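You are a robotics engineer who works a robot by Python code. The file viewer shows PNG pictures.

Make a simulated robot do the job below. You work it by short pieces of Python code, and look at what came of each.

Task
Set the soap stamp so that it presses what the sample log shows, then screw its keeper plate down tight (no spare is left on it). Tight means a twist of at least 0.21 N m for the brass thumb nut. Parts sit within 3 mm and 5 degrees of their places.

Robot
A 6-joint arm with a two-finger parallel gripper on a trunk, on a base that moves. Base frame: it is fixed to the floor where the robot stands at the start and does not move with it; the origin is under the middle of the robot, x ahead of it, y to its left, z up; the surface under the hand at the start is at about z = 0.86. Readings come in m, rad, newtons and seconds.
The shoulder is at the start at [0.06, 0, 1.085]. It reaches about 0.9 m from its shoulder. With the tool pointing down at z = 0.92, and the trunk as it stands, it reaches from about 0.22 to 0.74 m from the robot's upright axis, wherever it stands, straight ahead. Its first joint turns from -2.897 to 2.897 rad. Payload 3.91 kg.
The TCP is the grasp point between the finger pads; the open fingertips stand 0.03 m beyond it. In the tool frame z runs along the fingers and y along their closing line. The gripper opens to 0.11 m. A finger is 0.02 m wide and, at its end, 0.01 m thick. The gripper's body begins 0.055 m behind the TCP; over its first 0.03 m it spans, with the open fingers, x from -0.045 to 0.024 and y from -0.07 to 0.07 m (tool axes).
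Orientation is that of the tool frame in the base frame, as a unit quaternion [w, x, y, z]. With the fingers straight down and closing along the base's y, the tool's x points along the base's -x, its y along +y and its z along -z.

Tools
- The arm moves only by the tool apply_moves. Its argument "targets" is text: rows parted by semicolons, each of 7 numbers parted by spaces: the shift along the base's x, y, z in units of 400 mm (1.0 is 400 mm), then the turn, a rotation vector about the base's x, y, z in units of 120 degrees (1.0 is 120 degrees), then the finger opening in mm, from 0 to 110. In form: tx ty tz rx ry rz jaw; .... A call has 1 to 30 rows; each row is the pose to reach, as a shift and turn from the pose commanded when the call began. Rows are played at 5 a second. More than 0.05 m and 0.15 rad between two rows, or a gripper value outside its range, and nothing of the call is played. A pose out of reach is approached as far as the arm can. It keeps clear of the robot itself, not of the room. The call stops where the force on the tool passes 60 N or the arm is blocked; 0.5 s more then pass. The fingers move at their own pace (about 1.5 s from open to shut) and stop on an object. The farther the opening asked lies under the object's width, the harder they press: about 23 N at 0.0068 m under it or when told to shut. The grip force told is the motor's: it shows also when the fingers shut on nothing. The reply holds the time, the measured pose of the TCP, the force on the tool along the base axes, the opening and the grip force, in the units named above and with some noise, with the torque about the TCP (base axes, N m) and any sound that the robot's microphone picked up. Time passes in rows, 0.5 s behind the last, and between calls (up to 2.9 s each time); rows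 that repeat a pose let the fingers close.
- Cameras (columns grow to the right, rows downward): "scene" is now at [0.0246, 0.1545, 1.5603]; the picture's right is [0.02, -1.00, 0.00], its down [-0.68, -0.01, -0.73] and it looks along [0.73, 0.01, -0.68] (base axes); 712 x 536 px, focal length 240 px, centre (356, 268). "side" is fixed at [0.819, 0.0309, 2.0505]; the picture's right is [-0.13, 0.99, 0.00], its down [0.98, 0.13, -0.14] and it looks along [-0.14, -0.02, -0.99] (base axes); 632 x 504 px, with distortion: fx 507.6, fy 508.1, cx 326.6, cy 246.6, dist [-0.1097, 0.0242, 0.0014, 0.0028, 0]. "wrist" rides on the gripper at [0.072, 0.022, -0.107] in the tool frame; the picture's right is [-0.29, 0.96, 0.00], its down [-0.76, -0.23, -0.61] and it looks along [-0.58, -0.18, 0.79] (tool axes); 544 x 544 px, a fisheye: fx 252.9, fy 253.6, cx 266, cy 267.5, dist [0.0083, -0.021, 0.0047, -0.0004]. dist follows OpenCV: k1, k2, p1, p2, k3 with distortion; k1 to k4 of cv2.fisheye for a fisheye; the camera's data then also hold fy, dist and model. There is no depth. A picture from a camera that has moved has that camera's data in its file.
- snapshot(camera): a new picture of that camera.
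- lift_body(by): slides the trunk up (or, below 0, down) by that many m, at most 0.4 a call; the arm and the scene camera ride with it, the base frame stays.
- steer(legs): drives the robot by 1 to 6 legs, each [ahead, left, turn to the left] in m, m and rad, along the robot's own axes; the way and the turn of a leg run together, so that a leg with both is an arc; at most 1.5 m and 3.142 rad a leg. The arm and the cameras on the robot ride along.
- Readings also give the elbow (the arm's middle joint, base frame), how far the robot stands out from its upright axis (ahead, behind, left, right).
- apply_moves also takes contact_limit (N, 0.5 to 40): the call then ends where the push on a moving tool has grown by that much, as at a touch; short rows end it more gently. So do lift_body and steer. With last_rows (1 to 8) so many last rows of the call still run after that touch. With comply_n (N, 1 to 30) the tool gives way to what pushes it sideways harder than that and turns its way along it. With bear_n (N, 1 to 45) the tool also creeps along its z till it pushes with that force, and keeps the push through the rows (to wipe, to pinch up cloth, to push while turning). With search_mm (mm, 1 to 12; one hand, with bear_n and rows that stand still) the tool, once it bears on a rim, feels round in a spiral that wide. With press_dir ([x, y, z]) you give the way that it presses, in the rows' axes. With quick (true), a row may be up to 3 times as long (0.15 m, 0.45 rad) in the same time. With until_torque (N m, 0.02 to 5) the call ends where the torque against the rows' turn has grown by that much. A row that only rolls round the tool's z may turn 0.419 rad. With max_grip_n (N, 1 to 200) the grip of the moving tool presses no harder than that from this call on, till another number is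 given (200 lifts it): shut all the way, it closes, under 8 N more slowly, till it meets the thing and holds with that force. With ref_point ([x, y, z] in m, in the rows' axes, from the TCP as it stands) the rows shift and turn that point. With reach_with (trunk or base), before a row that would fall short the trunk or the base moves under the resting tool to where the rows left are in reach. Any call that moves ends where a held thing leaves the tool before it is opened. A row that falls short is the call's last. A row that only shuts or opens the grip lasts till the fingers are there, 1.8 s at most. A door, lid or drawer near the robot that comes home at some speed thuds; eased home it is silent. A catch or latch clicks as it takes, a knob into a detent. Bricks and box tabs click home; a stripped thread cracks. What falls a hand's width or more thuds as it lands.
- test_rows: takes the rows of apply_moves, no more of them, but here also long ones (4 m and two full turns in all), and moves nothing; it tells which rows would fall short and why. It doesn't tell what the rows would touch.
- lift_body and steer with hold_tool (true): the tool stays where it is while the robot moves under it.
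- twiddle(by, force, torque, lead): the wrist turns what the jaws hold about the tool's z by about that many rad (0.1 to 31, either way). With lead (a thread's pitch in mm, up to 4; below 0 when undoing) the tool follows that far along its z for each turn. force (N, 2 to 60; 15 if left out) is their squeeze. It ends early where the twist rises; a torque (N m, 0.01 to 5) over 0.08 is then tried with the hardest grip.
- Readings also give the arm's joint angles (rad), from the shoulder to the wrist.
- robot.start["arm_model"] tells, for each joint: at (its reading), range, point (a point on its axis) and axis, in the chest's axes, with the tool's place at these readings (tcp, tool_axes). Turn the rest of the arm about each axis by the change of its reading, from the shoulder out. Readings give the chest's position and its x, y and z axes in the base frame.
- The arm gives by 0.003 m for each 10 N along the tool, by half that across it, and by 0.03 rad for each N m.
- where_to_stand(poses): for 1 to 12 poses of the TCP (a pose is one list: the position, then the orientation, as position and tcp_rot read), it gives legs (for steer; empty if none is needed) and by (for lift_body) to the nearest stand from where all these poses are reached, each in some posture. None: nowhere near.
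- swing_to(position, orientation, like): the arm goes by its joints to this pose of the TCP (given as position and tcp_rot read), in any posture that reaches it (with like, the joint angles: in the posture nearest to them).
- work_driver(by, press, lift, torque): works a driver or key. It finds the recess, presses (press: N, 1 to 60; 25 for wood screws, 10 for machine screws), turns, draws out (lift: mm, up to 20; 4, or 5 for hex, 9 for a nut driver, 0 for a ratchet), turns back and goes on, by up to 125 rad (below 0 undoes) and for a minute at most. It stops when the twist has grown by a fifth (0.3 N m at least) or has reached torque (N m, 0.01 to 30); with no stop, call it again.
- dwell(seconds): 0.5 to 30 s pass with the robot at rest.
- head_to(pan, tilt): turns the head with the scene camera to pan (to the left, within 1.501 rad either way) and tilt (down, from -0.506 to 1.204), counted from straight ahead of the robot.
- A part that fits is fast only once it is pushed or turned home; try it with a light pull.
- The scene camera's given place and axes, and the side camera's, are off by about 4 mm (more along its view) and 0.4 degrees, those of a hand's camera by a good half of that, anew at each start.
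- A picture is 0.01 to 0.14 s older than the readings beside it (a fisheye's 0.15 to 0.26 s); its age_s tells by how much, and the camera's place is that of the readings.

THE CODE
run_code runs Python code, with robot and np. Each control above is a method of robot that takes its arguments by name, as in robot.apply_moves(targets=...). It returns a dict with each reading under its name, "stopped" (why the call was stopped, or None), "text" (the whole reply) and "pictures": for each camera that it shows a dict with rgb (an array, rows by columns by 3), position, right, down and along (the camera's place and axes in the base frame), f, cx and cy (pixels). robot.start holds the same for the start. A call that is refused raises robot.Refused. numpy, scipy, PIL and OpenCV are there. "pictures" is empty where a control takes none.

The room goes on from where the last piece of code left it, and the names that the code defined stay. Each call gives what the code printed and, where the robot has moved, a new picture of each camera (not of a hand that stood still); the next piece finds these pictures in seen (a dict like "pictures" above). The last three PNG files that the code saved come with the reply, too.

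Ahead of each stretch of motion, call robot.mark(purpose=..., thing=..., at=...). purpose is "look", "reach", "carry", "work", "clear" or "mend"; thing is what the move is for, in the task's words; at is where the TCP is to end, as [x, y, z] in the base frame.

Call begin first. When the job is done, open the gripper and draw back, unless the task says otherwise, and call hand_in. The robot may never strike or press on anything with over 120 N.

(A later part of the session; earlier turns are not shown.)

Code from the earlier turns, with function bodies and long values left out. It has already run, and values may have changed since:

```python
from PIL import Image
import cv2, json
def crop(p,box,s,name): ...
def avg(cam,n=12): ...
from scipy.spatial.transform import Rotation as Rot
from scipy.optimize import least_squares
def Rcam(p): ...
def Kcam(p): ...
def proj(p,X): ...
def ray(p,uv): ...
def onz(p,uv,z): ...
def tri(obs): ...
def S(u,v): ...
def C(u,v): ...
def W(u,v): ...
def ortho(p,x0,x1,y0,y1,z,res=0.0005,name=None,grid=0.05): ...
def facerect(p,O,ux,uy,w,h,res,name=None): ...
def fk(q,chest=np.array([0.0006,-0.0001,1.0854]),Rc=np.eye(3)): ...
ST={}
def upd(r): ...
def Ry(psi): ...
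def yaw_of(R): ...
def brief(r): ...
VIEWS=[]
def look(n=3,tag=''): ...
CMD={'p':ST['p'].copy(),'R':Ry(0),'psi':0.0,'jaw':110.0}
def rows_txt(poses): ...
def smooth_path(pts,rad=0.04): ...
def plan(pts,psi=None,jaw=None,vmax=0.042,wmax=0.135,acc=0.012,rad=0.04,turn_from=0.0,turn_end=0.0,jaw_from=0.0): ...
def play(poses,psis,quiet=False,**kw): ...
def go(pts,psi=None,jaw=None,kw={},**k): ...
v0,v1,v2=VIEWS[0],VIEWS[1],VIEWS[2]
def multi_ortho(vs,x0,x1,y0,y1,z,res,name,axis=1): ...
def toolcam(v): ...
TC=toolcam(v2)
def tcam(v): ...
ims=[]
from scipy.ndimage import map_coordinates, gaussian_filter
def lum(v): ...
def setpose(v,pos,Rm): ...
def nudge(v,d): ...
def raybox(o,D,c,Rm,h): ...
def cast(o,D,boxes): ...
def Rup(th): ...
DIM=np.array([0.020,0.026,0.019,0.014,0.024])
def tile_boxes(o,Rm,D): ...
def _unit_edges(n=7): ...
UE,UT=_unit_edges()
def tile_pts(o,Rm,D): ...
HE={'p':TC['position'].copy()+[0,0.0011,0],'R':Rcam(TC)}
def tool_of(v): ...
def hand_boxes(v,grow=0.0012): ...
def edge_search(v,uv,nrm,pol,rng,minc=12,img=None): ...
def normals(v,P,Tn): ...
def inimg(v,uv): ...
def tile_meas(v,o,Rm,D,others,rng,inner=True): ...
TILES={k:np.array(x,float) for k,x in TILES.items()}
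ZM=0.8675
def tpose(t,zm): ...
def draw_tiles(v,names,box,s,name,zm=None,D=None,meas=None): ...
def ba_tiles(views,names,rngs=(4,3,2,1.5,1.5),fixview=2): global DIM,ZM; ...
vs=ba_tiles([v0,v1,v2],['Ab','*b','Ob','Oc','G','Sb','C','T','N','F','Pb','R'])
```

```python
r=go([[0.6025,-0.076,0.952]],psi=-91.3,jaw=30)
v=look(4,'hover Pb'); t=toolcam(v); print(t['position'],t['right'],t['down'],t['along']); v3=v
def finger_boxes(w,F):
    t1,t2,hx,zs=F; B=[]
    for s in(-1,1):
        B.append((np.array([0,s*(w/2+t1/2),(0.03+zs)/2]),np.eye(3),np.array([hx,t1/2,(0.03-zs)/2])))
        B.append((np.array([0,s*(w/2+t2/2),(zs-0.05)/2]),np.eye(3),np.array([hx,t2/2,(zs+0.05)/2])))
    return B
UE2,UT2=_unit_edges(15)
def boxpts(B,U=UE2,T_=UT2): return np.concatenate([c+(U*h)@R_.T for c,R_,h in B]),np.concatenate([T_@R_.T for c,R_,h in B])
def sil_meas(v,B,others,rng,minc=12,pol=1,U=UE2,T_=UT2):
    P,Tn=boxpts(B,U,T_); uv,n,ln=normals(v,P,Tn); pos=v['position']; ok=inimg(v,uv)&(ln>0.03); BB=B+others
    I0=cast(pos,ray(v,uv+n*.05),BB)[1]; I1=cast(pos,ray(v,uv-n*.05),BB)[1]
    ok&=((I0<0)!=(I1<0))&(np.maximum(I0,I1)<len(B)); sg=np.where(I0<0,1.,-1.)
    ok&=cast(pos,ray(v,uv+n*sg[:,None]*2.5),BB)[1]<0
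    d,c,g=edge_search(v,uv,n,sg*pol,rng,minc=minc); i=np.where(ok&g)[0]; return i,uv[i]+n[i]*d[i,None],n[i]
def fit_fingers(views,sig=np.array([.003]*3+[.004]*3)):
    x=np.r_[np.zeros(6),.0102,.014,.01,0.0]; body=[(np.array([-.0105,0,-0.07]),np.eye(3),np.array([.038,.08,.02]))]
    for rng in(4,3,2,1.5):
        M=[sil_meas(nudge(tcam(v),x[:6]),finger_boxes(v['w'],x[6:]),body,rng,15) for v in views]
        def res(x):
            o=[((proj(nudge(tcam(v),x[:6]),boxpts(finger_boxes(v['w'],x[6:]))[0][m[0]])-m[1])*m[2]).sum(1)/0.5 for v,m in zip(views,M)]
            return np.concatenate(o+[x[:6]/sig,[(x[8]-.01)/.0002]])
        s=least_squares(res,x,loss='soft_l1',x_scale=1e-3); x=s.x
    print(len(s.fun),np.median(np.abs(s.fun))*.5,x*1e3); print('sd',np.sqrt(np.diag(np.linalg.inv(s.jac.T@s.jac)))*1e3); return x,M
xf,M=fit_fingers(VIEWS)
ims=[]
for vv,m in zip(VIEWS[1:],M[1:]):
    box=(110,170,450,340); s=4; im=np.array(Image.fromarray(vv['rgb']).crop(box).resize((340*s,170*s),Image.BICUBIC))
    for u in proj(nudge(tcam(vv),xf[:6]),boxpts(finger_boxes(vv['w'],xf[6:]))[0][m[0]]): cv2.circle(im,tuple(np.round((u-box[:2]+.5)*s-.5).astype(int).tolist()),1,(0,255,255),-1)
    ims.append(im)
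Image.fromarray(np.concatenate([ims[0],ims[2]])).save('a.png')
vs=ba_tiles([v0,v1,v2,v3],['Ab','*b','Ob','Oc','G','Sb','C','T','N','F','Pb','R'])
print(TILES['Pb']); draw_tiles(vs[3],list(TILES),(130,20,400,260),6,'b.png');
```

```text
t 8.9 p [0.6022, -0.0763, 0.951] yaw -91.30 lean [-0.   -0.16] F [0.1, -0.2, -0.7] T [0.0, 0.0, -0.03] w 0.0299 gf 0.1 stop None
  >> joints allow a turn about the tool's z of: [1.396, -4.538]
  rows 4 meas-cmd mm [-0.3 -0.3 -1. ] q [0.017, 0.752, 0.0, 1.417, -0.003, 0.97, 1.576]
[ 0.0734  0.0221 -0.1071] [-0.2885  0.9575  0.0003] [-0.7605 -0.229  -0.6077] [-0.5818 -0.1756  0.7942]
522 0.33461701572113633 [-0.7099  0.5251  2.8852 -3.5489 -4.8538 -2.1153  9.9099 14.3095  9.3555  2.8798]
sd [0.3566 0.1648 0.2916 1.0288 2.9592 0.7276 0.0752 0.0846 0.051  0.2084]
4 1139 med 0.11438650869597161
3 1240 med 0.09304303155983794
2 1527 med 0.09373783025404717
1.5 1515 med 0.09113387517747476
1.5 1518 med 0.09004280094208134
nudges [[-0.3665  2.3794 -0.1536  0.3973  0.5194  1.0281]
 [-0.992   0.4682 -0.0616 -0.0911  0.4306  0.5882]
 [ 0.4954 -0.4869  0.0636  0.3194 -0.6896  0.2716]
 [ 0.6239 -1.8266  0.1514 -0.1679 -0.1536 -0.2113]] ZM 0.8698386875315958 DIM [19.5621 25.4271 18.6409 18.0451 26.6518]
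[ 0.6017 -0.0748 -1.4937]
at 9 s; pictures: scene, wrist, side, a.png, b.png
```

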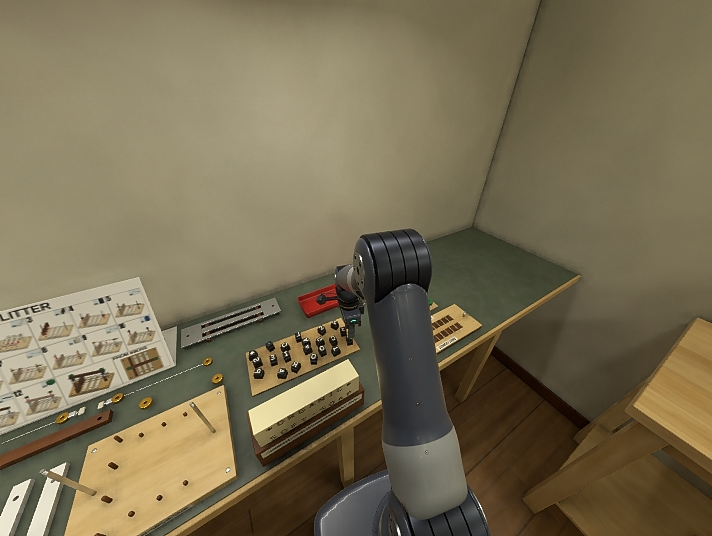

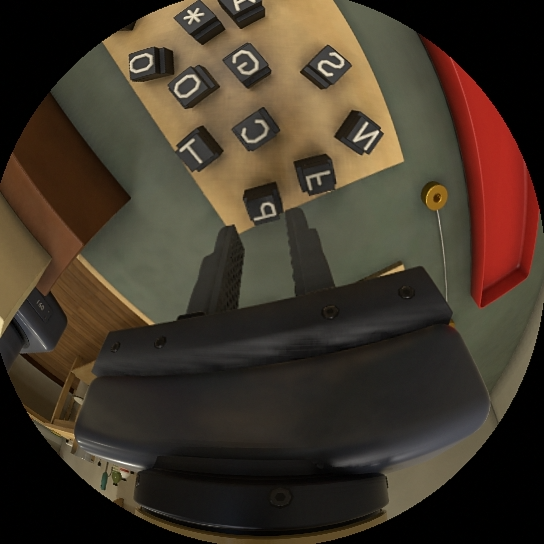

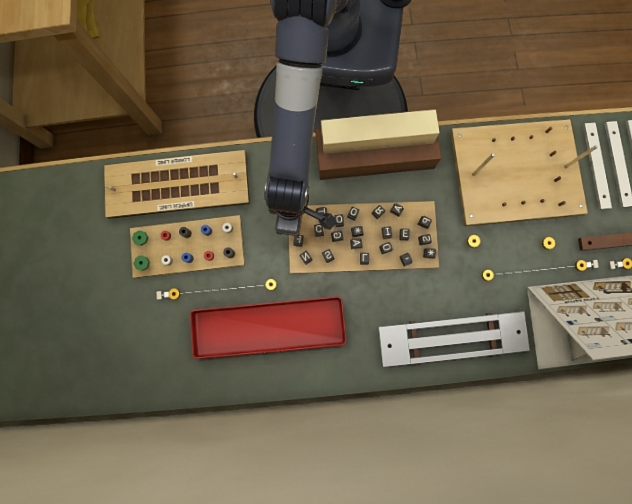

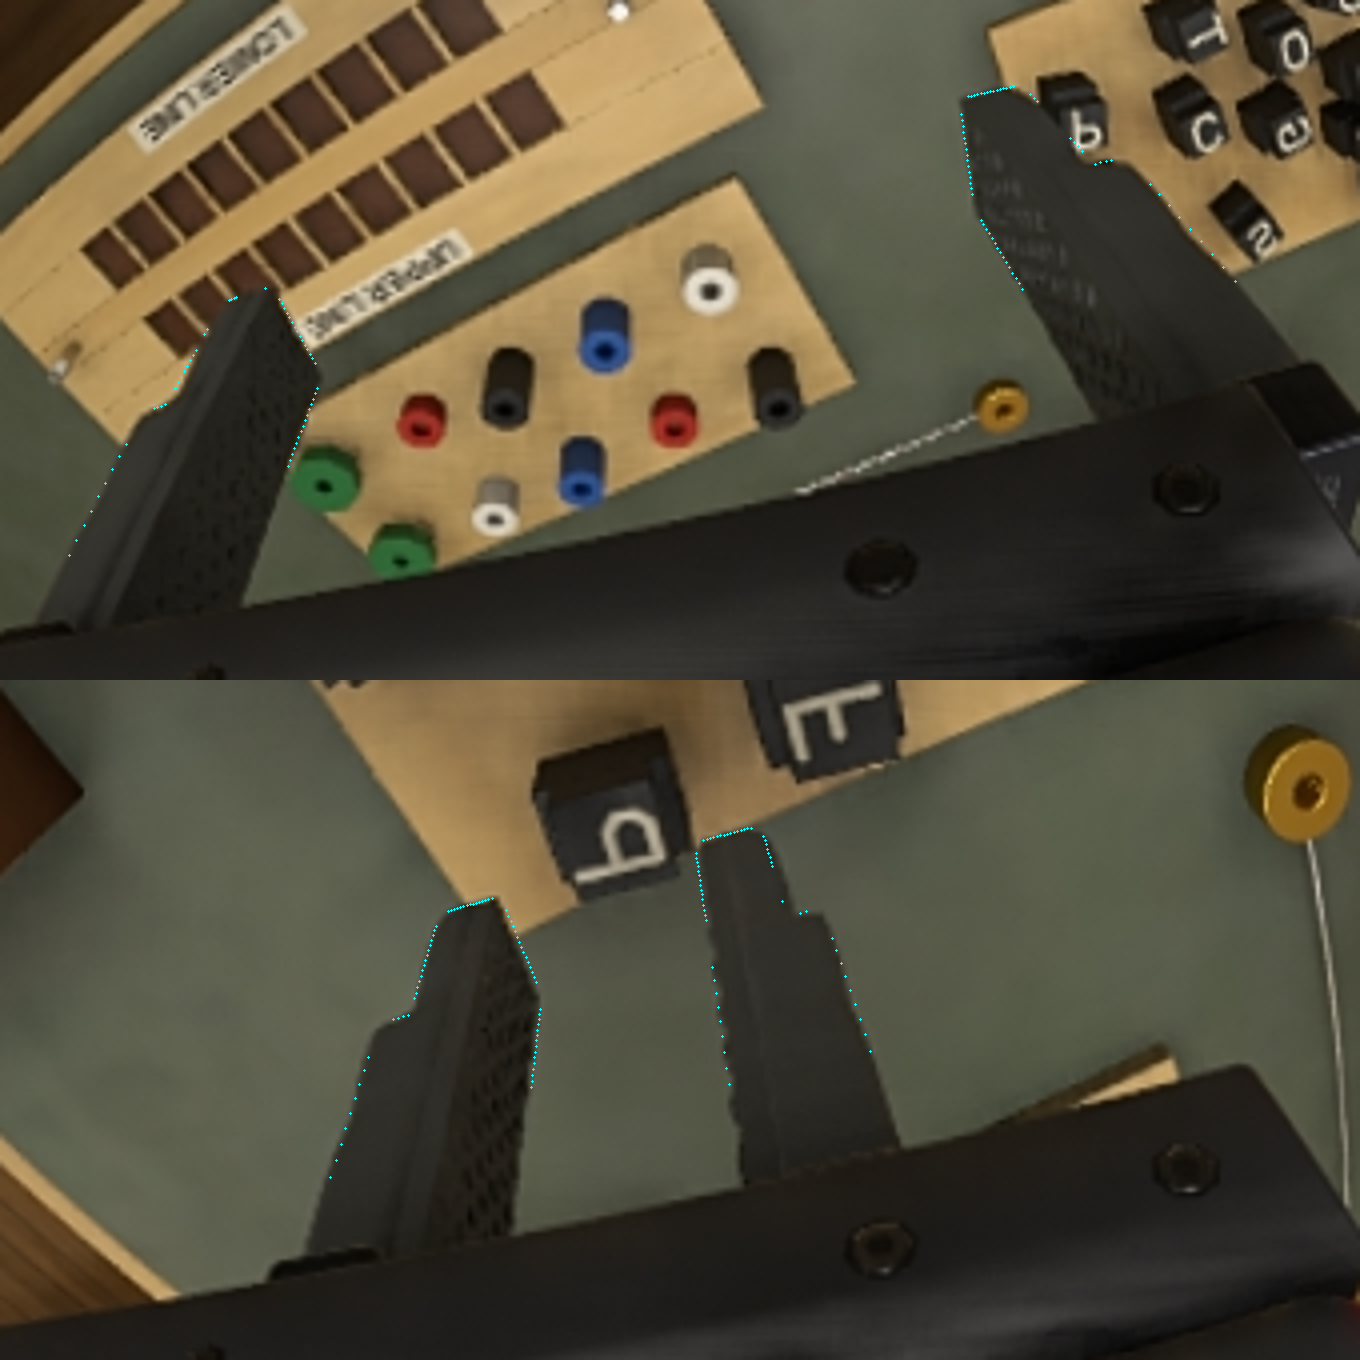

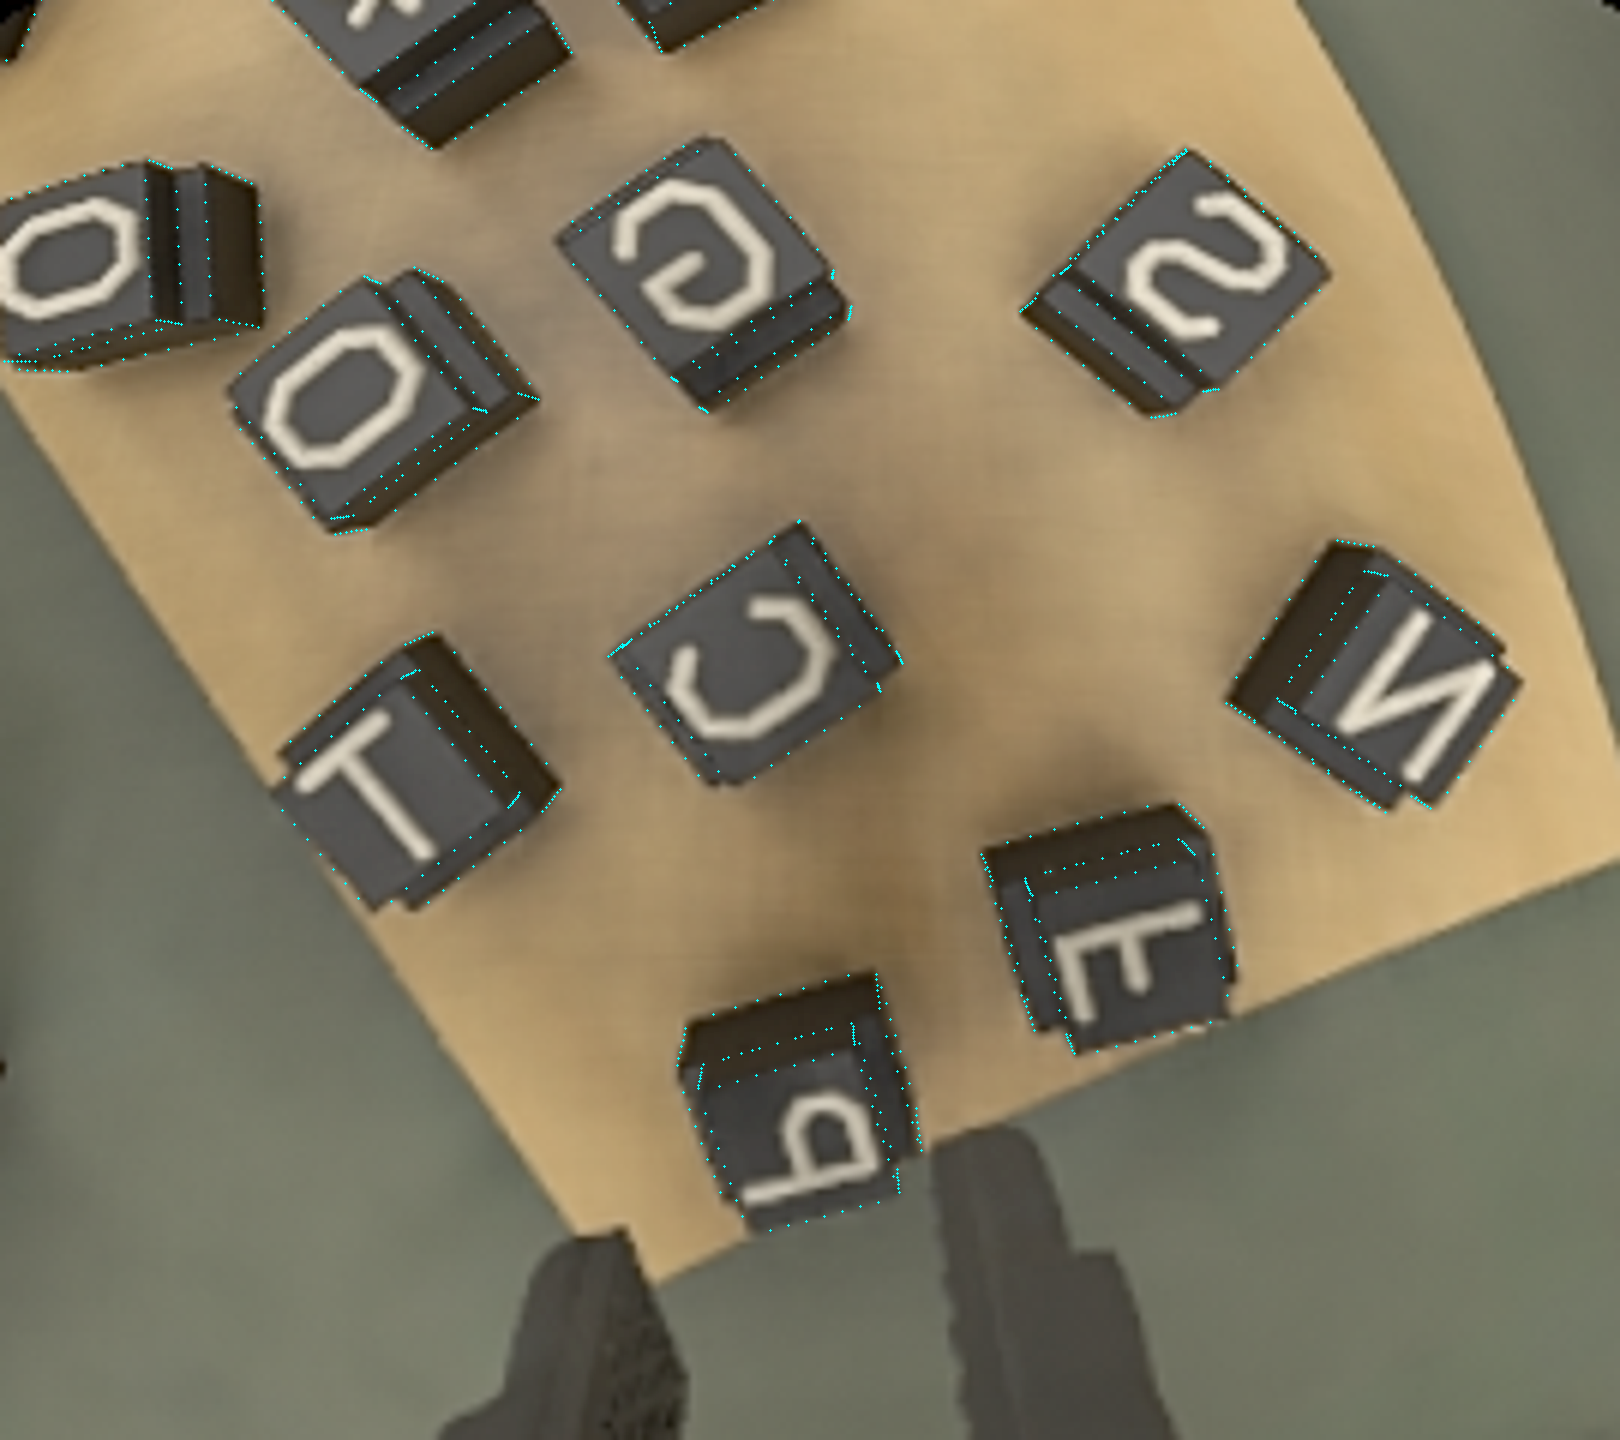

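```python
HE0={'p':np.array([0.0722,0.0220,-0.1069]),'R':Rcam(TC)}
HX=np.zeros(6)
def he_of(hx): return HE0['p']+hx[:3],Rot.from_rotvec(hx[3:]).as_matrix()@HE0['R']
def posed(v,hx=None,d=np.zeros(6)):
    hp,hR=he_of(HX if hx is None else hx); Rt=Rot.from_rotvec(d[3:]).as_matrix()@v['tR'].as_matrix(); tp=v['tp']+d[:3]
    q=setpose(v,tp+Rt@hp,Rt@hR); q['TP']=tp; q['TR']=Rt; return q
def tool_of(v): return v['TP'],v['TR']
# stamp: x,y,ztop,angle(mrad-scaled),pitch,row gap,pocket w,pocket l,board w,board l
STP=np.array([0.5465,-0.3815,0.878,13.6e-3,0.025,0.044,0.0215,0.0275,0.348,0.130])
def sframe(s): return s[:3],Rup(s[3]*1e3)   # local x: to the right along the row, y: up the text
def pocket(row,i,s=None):
    s=STP if s is None else s; o,Rm=sframe(s); return o+Rm@[(i-4)*s[4],(0.5 if row=='U' else -0.5)*s[5],0]
def stamp_pts(s):
    P=[];Tn=[];N=[];ID=[]
    for ri,ry in enumerate((.5,-.5)):
        for i in range(9):
            c=np.array([(i-4)*s[4],ry*s[5],0])
            for sg in(-1,1):
                for t in(-.66,-.22,.22,.66):
                    P.append(c+[sg*s[6]/2,t*s[7]/2,0]);Tn.append([0,1,0]);N.append([sg,0,0]);ID.append(ri*9+i)
                    P.append(c+[t*s[6]/2,sg*s[7]/2,0]);Tn.append([1,0,0]);N.append([0,sg,0]);ID.append(ri*9+i)
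    for sg in(-1,1):
        for t in np.linspace(-.9,.9,12): P.append([sg*s[8]/2,t*s[9]/2,0]);Tn.append([0,1,0]);N.append([-sg,0,0]);ID.append(-1)
        for t in np.linspace(-.96,.96,30): P.append([t*s[8]/2,sg*s[9]/2,0]);Tn.append([1,0,0]);N.append([0,-sg,0]);ID.append(-1)
    o,Rm=sframe(s); return o+np.array(P,float)@Rm.T,np.array(Tn,float)@Rm.T,np.array(N,float)@Rm.T,np.array(ID)
def stamp_meas(v,s,others,rng,filled=()):
    P,Tn,N,ID=stamp_pts(s); uv,n,ln=normals(v,P,Tn); pos=v['position']
    sg=np.sign(((proj(v,P+N*1e-4)-uv)*n).sum(1)); ok=inimg(v,uv)&~np.isin(ID,list(filled))
    for dd in(-2.5,0,2.5): ok&=cast(pos,ray(v,uv+n*dd),others)[1]<0
    # edges whose wall faces the camera are less sure
    facing=((pos-P)*N).sum(1)<0
    d,c,g=edge_search(v,uv,n,sg,rng,minc=22); i=np.where(ok&g&(np.linalg.norm(P-pos,axis=1)<0.5))[0]
    return i,uv[i]+n[i]*d[i,None],n[i],np.where(facing[i],.4,1.)
def draw_stamp(v,box,s,name=None,stp=None,im=None):
    if im is None: im=np.array(Image.fromarray(v['rgb']).crop(box).resize(((box[2]-box[0])*s,(box[3]-box[1])*s),Image.BICUBIC))
    for u in proj(v,stamp_pts(STP if stp is None else stp)[0]): cv2.circle(im,tuple(np.round((u-box[:2]+.5)*s-.5).astype(int).tolist()),1,(255,0,255),-1)
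    if name: Image.fromarray(im).save(name)
    return im
for v in VIEWS: v['gone']=set(); v['filled']={}; v['held']=None
def ba(views,names,rngs=(3,2,1.5),sp=.0003,sr=.001,verbose=True,hz=.002):
    global ZM,DIM,HX,STP
    nv=len(views); x=np.r_[np.concatenate([v.get('d',np.zeros(6)) for v in views]),HX,ZM,DIM,STP,np.concatenate([TILES[k]*[1,1,1e-3] for k in names])]
    def unpack(x):
        y=x[6*nv:]; vs=[posed(v,y[:6],x[6*i:6*i+6]) for i,v in enumerate(views)]
        return vs,y[:6],y[6],y[7:12],y[12:22],{k:y[22+3*j:25+3*j]*[1,1,1e3] for j,k in enumerate(names)}
    from scipy.sparse import lil_matrix
    for rng in rngs:
        vs,hx,zm,D,st,TT=unpack(x); M=[]; MS=[]; allT=dict(TILES); allT.update(TT)
        for i,v in enumerate(vs):
            hb=hand_boxes(v)
            if v['held']: hb=hb+[(v['TP']+v['TR']@[0,0,0.03],v['TR'],np.array([.013,.015,.021]))]
            for k in names:
                if k in v['gone'] or np.linalg.norm(TT[k][:2]-v['position'][:2])>(0.45 if v['position'][2]>1.2 else 0.16): continue
                oth=hb+[b for kk in allT if kk!=k and kk not in v['gone'] and np.linalg.norm(allT[kk][:2]-TT[k][:2])<0.07 for b in tile_boxes(*tpose(allT[kk],zm),D+[.002,.002,.002,0,.003])]
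                m=tile_meas(v,*tpose(TT[k],zm),D,oth,rng,inner=rng<2.5)
                if len(m[0])>4: M.append((i,k)+m)
            if v['position'][1]<-0.12:
                oth=hb+[(pocket('UL'[j//9],j%9,st)+[0,0,.011],sframe(st)[1],np.array([.011,.014,.016])) for j in v['filled']]
                m=stamp_meas(v,st,oth,rng,v['filled'])
                if len(m[0])>20: MS.append((i,)+m)
        def res(x):
            vs,hx,zm,D,st,TT=unpack(x); out=[]; PP={k:tile_pts(*tpose(TT[k],zm),D)[0] for k in names}; SP=stamp_pts(st)[0]
            for i,k,idx,q,n,w in M: out.append(((proj(vs[i],PP[k][idx])-q)*n).sum(1)*w/0.4)
            for i,idx,q,n,w in MS: out.append(((proj(vs[i],SP[idx])-q)*n).sum(1)*w/0.4)
            for i,v in enumerate(views): out.append(x[6*i:6*i+6]/np.array([sp]*3+[sr]*3)*.7)
            out.append(hx/np.array([.002,.002,hz]+[.004]*3))
            return np.concatenate(out)
        s=least_squares(res,x,loss='soft_l1',x_scale=1e-3,max_nfev=8); x=s.x
    vs,HX,ZM,DIM,STP,TT=unpack(x); TILES.update(TT)
    for i,v in enumerate(views): v['d']=x[6*i:6*i+6].copy()
    if verbose:
        print(len(s.fun),'med',np.median(np.abs(s.fun))*.4); print('nudges',np.round(x[:6*nv].reshape(-1,6)*1e3,2)); print('HX',HX*1e3,'sd',np.sqrt(np.diag(np.linalg.pinv(s.jac.T@s.jac)))[6*nv:6*nv+6]*1e3); print('ZM',ZM,'DIM',DIM*1e3,'\nSTP',STP*1e3)
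    return vs
vs=ba(VIEWS,[k for k in TILES],rngs=(3,3,2,1.5))
for k in TILES: print(k,TILES[k])
draw_stamp(vs[1],(90,110,310,290),7,'a.png')
o,Rm=sframe(STP); c=o+Rm@[-STP[8]/2,STP[9]/2,0]
im=facerect(vs[2],c+Rm[:,1]*0.01+[0,0,0.01],-Rm[:,1],np.array([0,0,-1.]),0.05,0.04,0.00005)
for k in range(0,40,2): cv2.line(im,(0,k*20),(30,k*20),(0,255,255),1); cv2.putText(im,str(10-k),(32,k*20+4),0,.5,(0,255,255),1)
Image.fromarray(im).save('b.png')
```

```text
2439 med 0.06937020469875119
nudges [[-0.19 -0.25  0.38  0.07 -0.24 -1.23]
 [-0.    0.28 -0.01 -0.61 -0.59 -0.26]
 [-0.09 -0.14 -0.15  0.9  -0.54  0.26]
 [ 0.12 -0.08 -0.14  0.31  0.1   0.48]]
code12:73: RuntimeWarning: invalid value encountered in sqrt
  print(len(s.fun),'med',np.median(np.abs(s.fun))*.4); print('nudges',np.round(x[:6*nv].reshape(-1,6)*1e3,2)); print('HX',HX*1e3,'sd',np.sqrt(np.diag(np.linalg.pinv(s.jac.T@s.jac)))[6*nv:6*nv+6]*1e3); print('ZM',ZM,'DIM',DIM*1e3,'\nSTP',STP*1e3)
HX [-0.103   2.7817 -0.1337  0.6463  1.319   2.8414] sd [1.0381 1.0295 2.0063 1.4872 1.5175 4.6195]
ZM 0.8685513054317027 DIM [19.6824 25.5567 18.7094 18.0078 26.643 ] 
STP [ 548.9099 -382.2198  876.7604   13.1932   24.3431   44.3477   20.2513   27.1099  353.3992  131.0602]
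*a [   -0.1145     0.2587 -3051.9346]
Sa [  0.6056   0.2276 109.1089]
Pa [   0.5647    0.2237 -108.4289]
- [ 0.6576  0.1891 31.6947]
E [0.5995 0.1791 1.6038]
Oa [  0.6374   0.1401 -60.3283]
I [ 0.6007  0.1378 15.1314]
Aa [ 0.5439  0.1549 66.4552]
R [  0.5545   0.1127 -38.7103]
L [0.668  0.0934 8.0513]
Ab [  0.6364   0.0702 103.8796]
*b [  0.6075   0.0689 106.3017]
Ob [  0.5657   0.0547 -17.413 ]
Oc [ 0.5873  0.0238 15.2051]
G [  0.6253   0.024  107.4402]
Sb [ 0.6735  0.0093 33.5584]
C [ 0.616  -0.0204 16.9776]
T [  0.5743  -0.0197 106.5063]
N [ 0.684  -0.0412 42.9862]
F [  0.6462  -0.0637 179.539 ]
Pb [ 0.6032 -0.0745 -1.7342]
at 9 s; pictures: a.png, b.png
```

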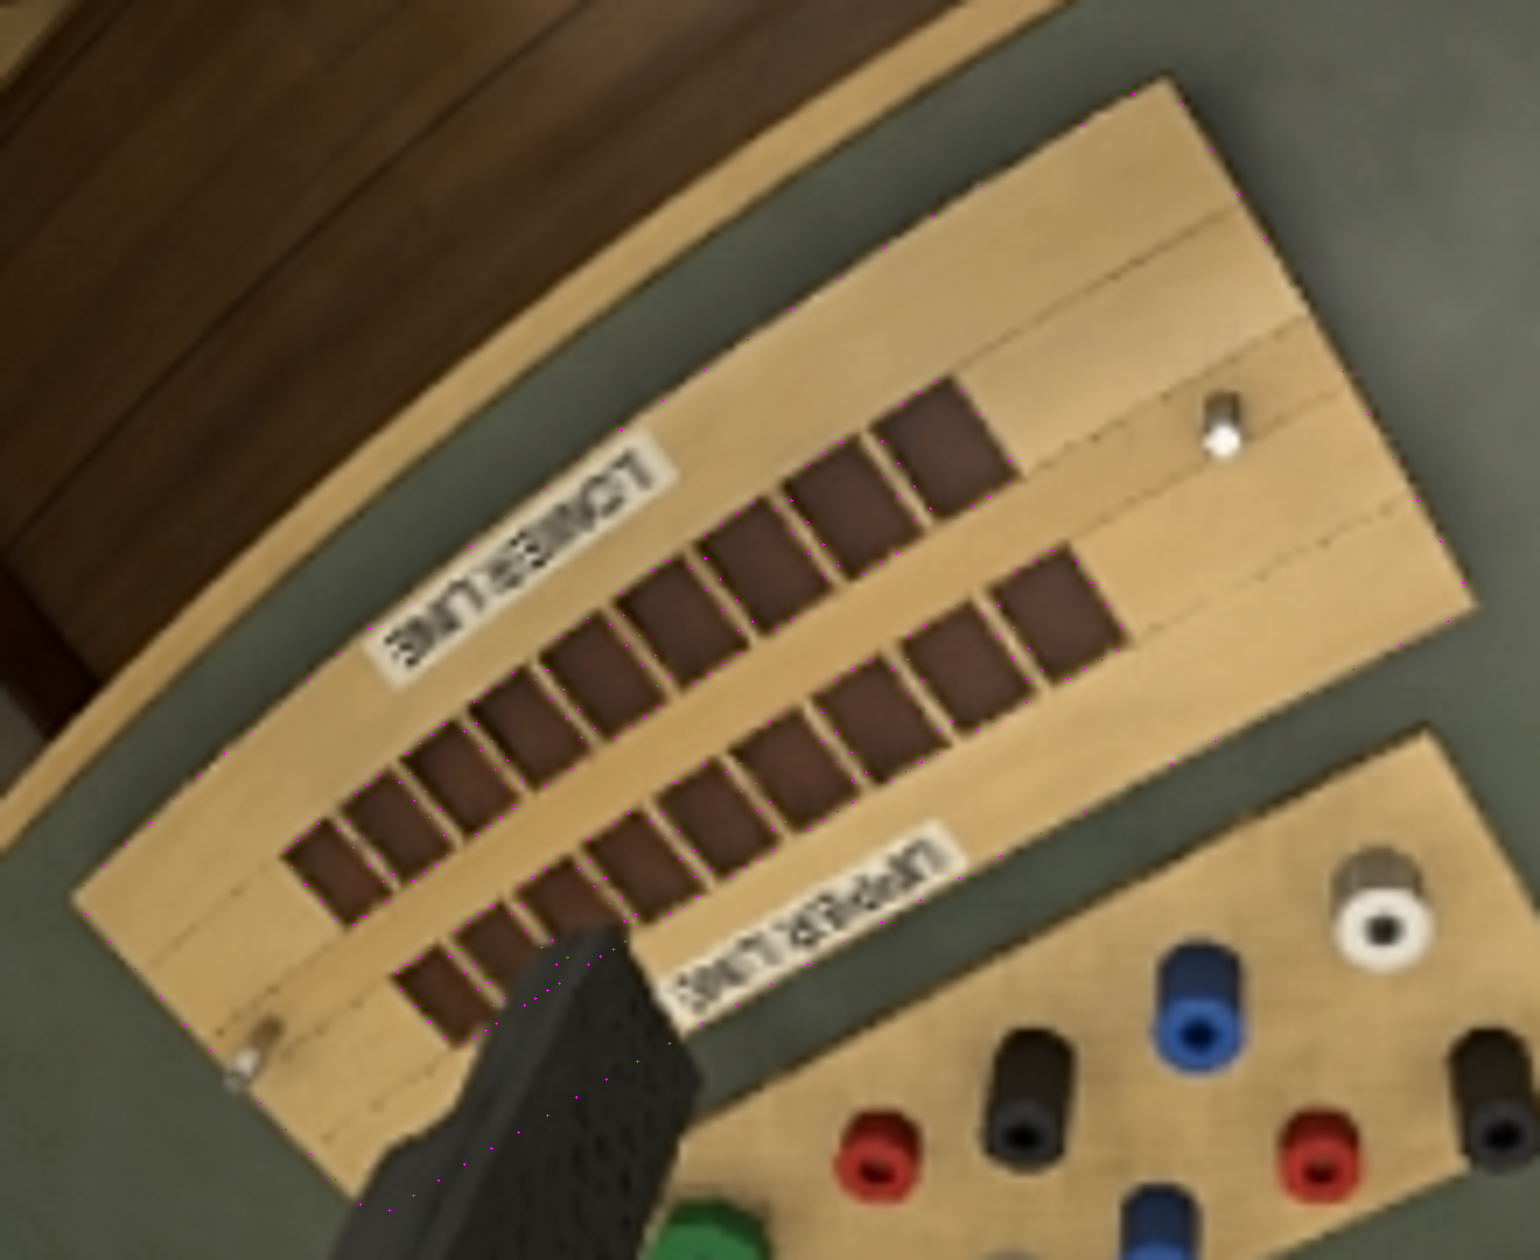

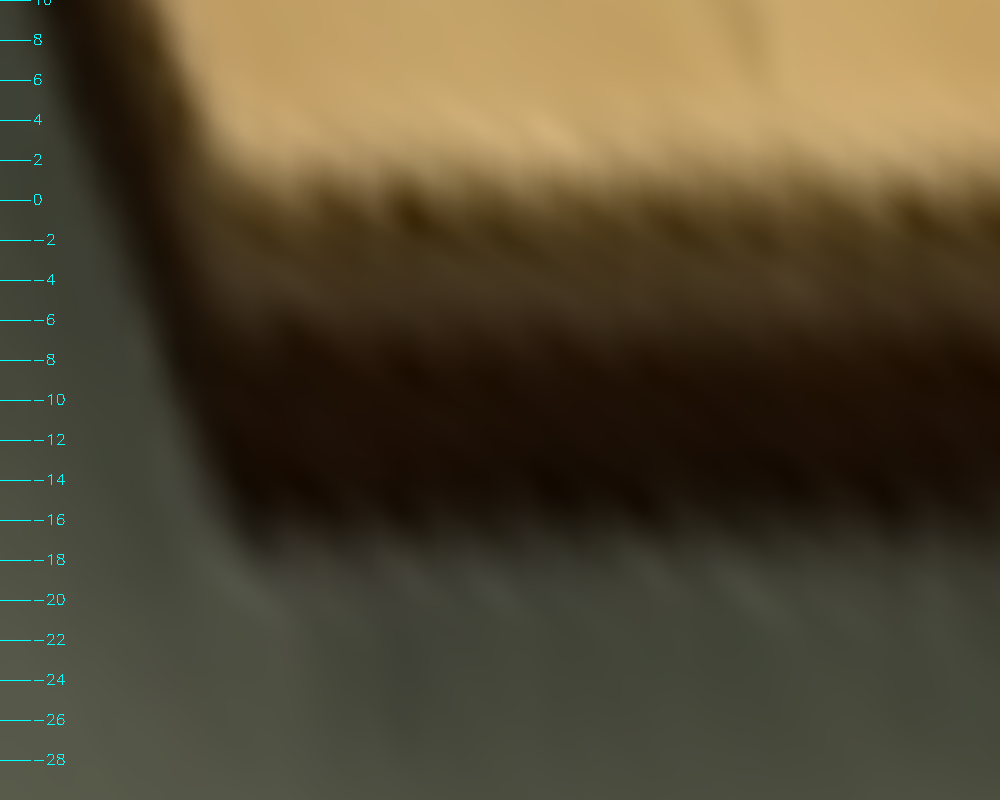

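```python
TILES['*a']=np.array([.636,.243,95.])
import inspect
HPRI={'z':None}
def he_prior(hx):
    vv=np.array([-0.066,-0.022,0.13]); c=hx[:3]+np.cross(hx[3:],vv); along=c@[-.46,-.14,.877]
    c=c-along*np.array([-.46,-.14,.877])
    o=[(c[1]-0.0014)/.0001,(c[0]*.885+c[2]*.465-0.0)/.0005]
    if HPRI['z'] is not None: o.append((hx[2]-HPRI['z'])/.0001)
    return np.r_[hx/np.array([.002,.002,.002]+[.004]*3),o]
def ba(views,names,rngs=(3,2,1.5),sp=.0004,sr=.001,verbose=True):
    global ZM,DIM,HX,STP
    nv=len(views); x=np.r_[np.concatenate([v.get('d',np.zeros(6)) for v in views]),HX,ZM,DIM,STP,np.concatenate([TILES[k]*[1,1,1e-3] for k in names])]; x0=x.copy()
    def unpack(x):
        y=x[6*nv:]; vs=[posed(v,y[:6],x[6*i:6*i+6]) for i,v in enumerate(views)]
        return vs,y[:6],y[6],y[7:12],y[12:22],{k:y[22+3*j:25+3*j]*[1,1,1e3] for j,k in enumerate(names)}
    for rng in rngs:
        vs,hx,zm,D,st,TT=unpack(x); M=[]; MS=[]; allT=dict(TILES); allT.update(TT)
        for i,v in enumerate(vs):
            hb=hand_boxes(v)
            if v['held']: hb=hb+[(v['TP']+v['TR']@[0,0,0.026],v['TR'],np.array([.013,.015,.018]))]
            for k in names:
                if k in v['gone'] or np.linalg.norm(TT[k][:2]-v['position'][:2])>(0.5 if v['position'][2]>1.2 else 0.16): continue
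                oth=hb+[b for kk in allT if kk!=k and kk not in v['gone'] and np.linalg.norm(allT[kk][:2]-TT[k][:2])<0.07 for b in tile_boxes(*tpose(allT[kk],zm),D+[.002,.002,.002,0,.003])]
                m=tile_meas(v,*tpose(TT[k],zm),D,oth,rng,inner=rng<2.5)
                if len(m[0])>4: M.append((i,k)+m)
            if v['position'][1]<-0.12:
                oth=hb+[(pocket('UL'[j//9],j%9,st)+[0,0,.010],sframe(st)[1],np.array([.011,.014,.013])) for j in v['filled']]
                m=stamp_meas(v,st,oth,rng,v['filled'])
                if len(m[0])>20: MS.append((i,)+m)
        def res(x):
            vs,hx,zm,D,st,TT=unpack(x); out=[]; PP={k:tile_pts(*tpose(TT[k],zm),D)[0] for k in names}; SP=stamp_pts(st)[0]
            for i,k,idx,q,n,w in M: out.append(((proj(vs[i],PP[k][idx])-q)*n).sum(1)*w/0.4)
            for i,idx,q,n,w in MS: out.append(((proj(vs[i],SP[idx])-q)*n).sum(1)*w/0.4)
            for i,v in enumerate(views): out.append(x[6*i:6*i+6]/np.array([sp]*3+[sr]*3)*.7)
            out.append(he_prior(hx)); out.append((x-x0)[6*nv+6:]/0.01)
            return np.concatenate(out)
        s=least_squares(res,x,loss='soft_l1',x_scale=1e-3,max_nfev=8); x=s.x
    vs,HX,ZM,DIM,STP,TT=unpack(x); TILES.update(TT)
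    for i,v in enumerate(views): v['d']=x[6*i:6*i+6].copy()
    if verbose:
        print(len(s.fun),'med',np.median(np.abs(s.fun))*.4); print('nudges',np.round(x[:6*nv].reshape(-1,6)*1e3,2)); print('HX',HX*1e3); print('ZM',ZM,'DIM',DIM*1e3,'\nSTP',STP*1e3)
    return vs
vs=ba(VIEWS,[k for k in TILES],rngs=(2,1.5))
print({k:np.round(t,4).tolist() for k,t in TILES.items()})
print('Pb in tool',vs[3]['TR'].T@(tpose(TILES['Pb'],ZM)[0]-vs[3]['TP']))
def rect(c,th,a,b):
    Rm=Rup(th)[:2,:2]; t=np.linspace(-1,1,21); e=np.ones(21)
    return c+np.concatenate([np.c_[t*a,e*b],np.c_[t*a,-e*b],np.c_[e*a,t*b],np.c_[-e*a,t*b]])@Rm.T
def clearance(k,gone,w=0.033):
    t=TILES[k]; u=Rup(t[2])[:2,1]; best=(9,None)
    for s in(-1,1):
        F=rect(t[:2]+s*u*(w/2+.005),t[2],.01,.005)
        for kk,o in TILES.items():
            if kk==k or kk in gone: continue
            q=np.abs((F-o[:2])@Rup(o[2])[:2,:2])-[.01,.013]; d=(np.linalg.norm(np.clip(q,0,None),axis=1)+np.minimum(q.max(1),0)).min()
            if d<best[0]: best=(d,kk)
    return round(best[0]*1e3,1),best[1]
ORDER=['Pb','F','N','T','C','Sb','G','Oc','Ob','*b','Ab','R','Aa','Oa','I','-','Sa','*a']
for i,k in enumerate(ORDER): print(k,clearance(k,ORDER[:i]))
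```

```text
2656 med 0.06589004120562135
nudges [[-0.31 -0.11  0.42  0.15 -0.04 -0.77]
 [ 0.1   0.83 -0.1  -0.6  -0.42  0.  ]
 [ 0.05 -0.24 -0.19  0.71 -0.56  0.31]
 [ 0.25 -0.12 -0.07  0.02  0.13  0.51]]
HX [-0.2958  1.4007 -0.1607  0.4275  1.9314 -1.5304]
ZM 0.8689418243904549 DIM [19.6415 25.5096 18.6728 17.9881 26.6129] 
STP [ 549.4372 -381.9506  877.4883   13.4497   24.2781   44.2283   20.1789   27.0329  353.0271  130.6819]
{'*a': [0.6335, 0.2418, 89.3314], 'Sa': [0.6034, 0.2273, 108.287], 'Pa': [0.5625, 0.2231, -108.0644], '-': [0.6555, 0.1889, 32.1187], 'E': [0.5975, 0.1787, 1.8444], 'Oa': [0.6355, 0.1399, -59.9834], 'I': [0.5989, 0.1374, 15.4507], 'Aa': [0.5422, 0.1542, 66.3562], 'R': [0.5528, 0.1121, -38.4312], 'L': [0.6663, 0.0933, 8.3493], 'Ab': [0.6349, 0.07, 104.1239], '*b': [0.606, 0.0686, 106.5301], 'Ob': [0.5643, 0.0542, -17.129], 'Oc': [0.5861, 0.0234, 15.4495], 'G': [0.624, 0.0239, 107.6925], 'Sb': [0.6722, 0.0093, 33.8057], 'C': [0.6149, -0.0206, 17.2535], 'T': [0.5732, -0.02, 106.7607], 'N': [0.6829, -0.041, 43.1667], 'F': [0.6452, -0.0636, 179.7371], 'Pb': [0.6024, -0.0746, -1.3542]}
Pb in tool [ 0.002  -0.0001  0.082 ]
Pb (np.float64(3.1), 'F')
F (np.float64(3.8), 'N')
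N (np.float64(23.6), 'Sb')
T (np.float64(2.3), 'Oc')
C (np.float64(16.7), 'G')
Sb (np.float64(13.6), 'G')
G (np.float64(4.0), 'Ab')
Oc (np.float64(13.4), 'Ob')
Ob (np.float64(6.5), '*b')
*b (np.float64(7.5), 'Ab')
Ab (np.float64(13.2), 'L')
R (np.float64(4.8), 'Aa')
Aa (np.float64(22.7), 'E')
Oa (np.float64(7.8), 'I')
I (np.float64(17.4), 'E')
- (np.float64(17.3), 'E')
Sa (np.float64(10.1), 'E')
*a (np.float64(29.3), 'E')
at 9 s; pictures: none, as the robot has not moved
```

```python
GRIPZ=0.0398
def descend_and_grip(rel,dpsi,jaw=18):
    # rel: wanted shift of the TCP in base axes
    tgt=CMD['p']+rel; top=tgt.copy(); top[2]=tgt[2]+min(0.026,-rel[2]*0.7)
    poses,psis=plan([top,tgt],psi=CMD['psi']+dpsi,rad=0.006,vmax=0.015,acc=0.006,turn_end=min(0.024,-rel[2]*0.6))
    r=play(poses,psis,contact_limit=8)
    if r['stopped']: return r
    return play([(tgt,CMD['R'],jaw)],[CMD['psi']])
o,Rm=tpose(TILES['Pb'],ZM); vv=vs[3]
rel=o+[0,0,GRIPZ]-vv['TP']; dpsi=TILES['Pb'][2]-90-yaw_of(Rot.from_matrix(vv['TR'])); print(rel,dpsi)
robot.mark(purpose="reach",thing="letter P",at=(ST['p']+rel).tolist())
r=descend_and_grip(rel,dpsi)
GONE=set(); FILLED={}
def look(n=3,tag='',held=None):
    p=avg('wrist',n); p['tp']=ST['p'].copy(); p['tR']=ST['R']; p['w']=ST['w']; p['tag']=tag; p['gone']=set(GONE); p['filled']=dict(FILLED); p['held']=held; p['cmd']=(CMD['p'].copy(),CMD['psi']); lum(p); VIEWS.append(p); return p
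GONE.add('Pb'); v4=look(3,'gripped Pb','Pb')
draw_tiles(posed(v4),['Pb','F','T','C','N'],(170,100,390,300),6,'a.png')
def glyph_img(v,k,zt=0.030,res=0.0001,h=0.014):
    o,Rm=tpose(TILES[k],ZM) if isinstance(k,str) else k
    return facerect(v,o+Rm@[-h,h,zt],Rm[:,0],-Rm[:,1],2*h,2*h,res)[:int(2*h/res),:int(2*h/res)]
rows=[]
for ks in (['Pb','F','N','T','C'],['Sb','G','Oc','Ob','*b']):
    g=[glyph_img(vs[3],k) for k in ks]; rows.append(np.concatenate(g,1))
g=[glyph_img(vs[3],k) for k in ['Sb','N','Oc','Ob','*b']]
rows.append(np.concatenate([np.stack([a[...,1],a[::-1,::-1,1],a[::-1,::-1,1]],2) for a in g],1))
Image.fromarray(np.concatenate(rows)).save('b.png')
```

```text
[-0.0001  0.0018 -0.0422] -0.08709026573187373
t 11.0 p [0.6023, -0.074, 0.9095] yaw -91.30 lean [-0.   -0.16] F [0.8, 0.2, 0.6] T [-0.01, -0.02, 0.01] w 0.0299 gf 0.0 stop None
  >> joints allow a turn about the tool's z of: [1.396, -4.538]
  rows 4 meas-cmd mm [-0.1  0.2 -0.3] q [0.014, 0.827, 0.0, 1.438, -0.003, 0.874, 1.583]
t 11.5 p [0.6019, -0.0743, 0.9097] yaw -91.30 lean [-0.   -0.16] F [-0.3, 0.9, -0.6] T [0.0, 0.02, -0.01] w 0.0251 gf 16.7 stop None
  >> mean force: [-0.19, 0.04, -0.24]
  >> joints allow a turn about the tool's z of: [1.396, -4.538]
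  rows 1 meas-cmd mm [-0.5 -0.1 -0.1] q [0.014, 0.826, 0.0, 1.44, -0.003, 0.874, 1.583]
at 12 s; pictures: scene, wrist, side, a.png, b.png
```

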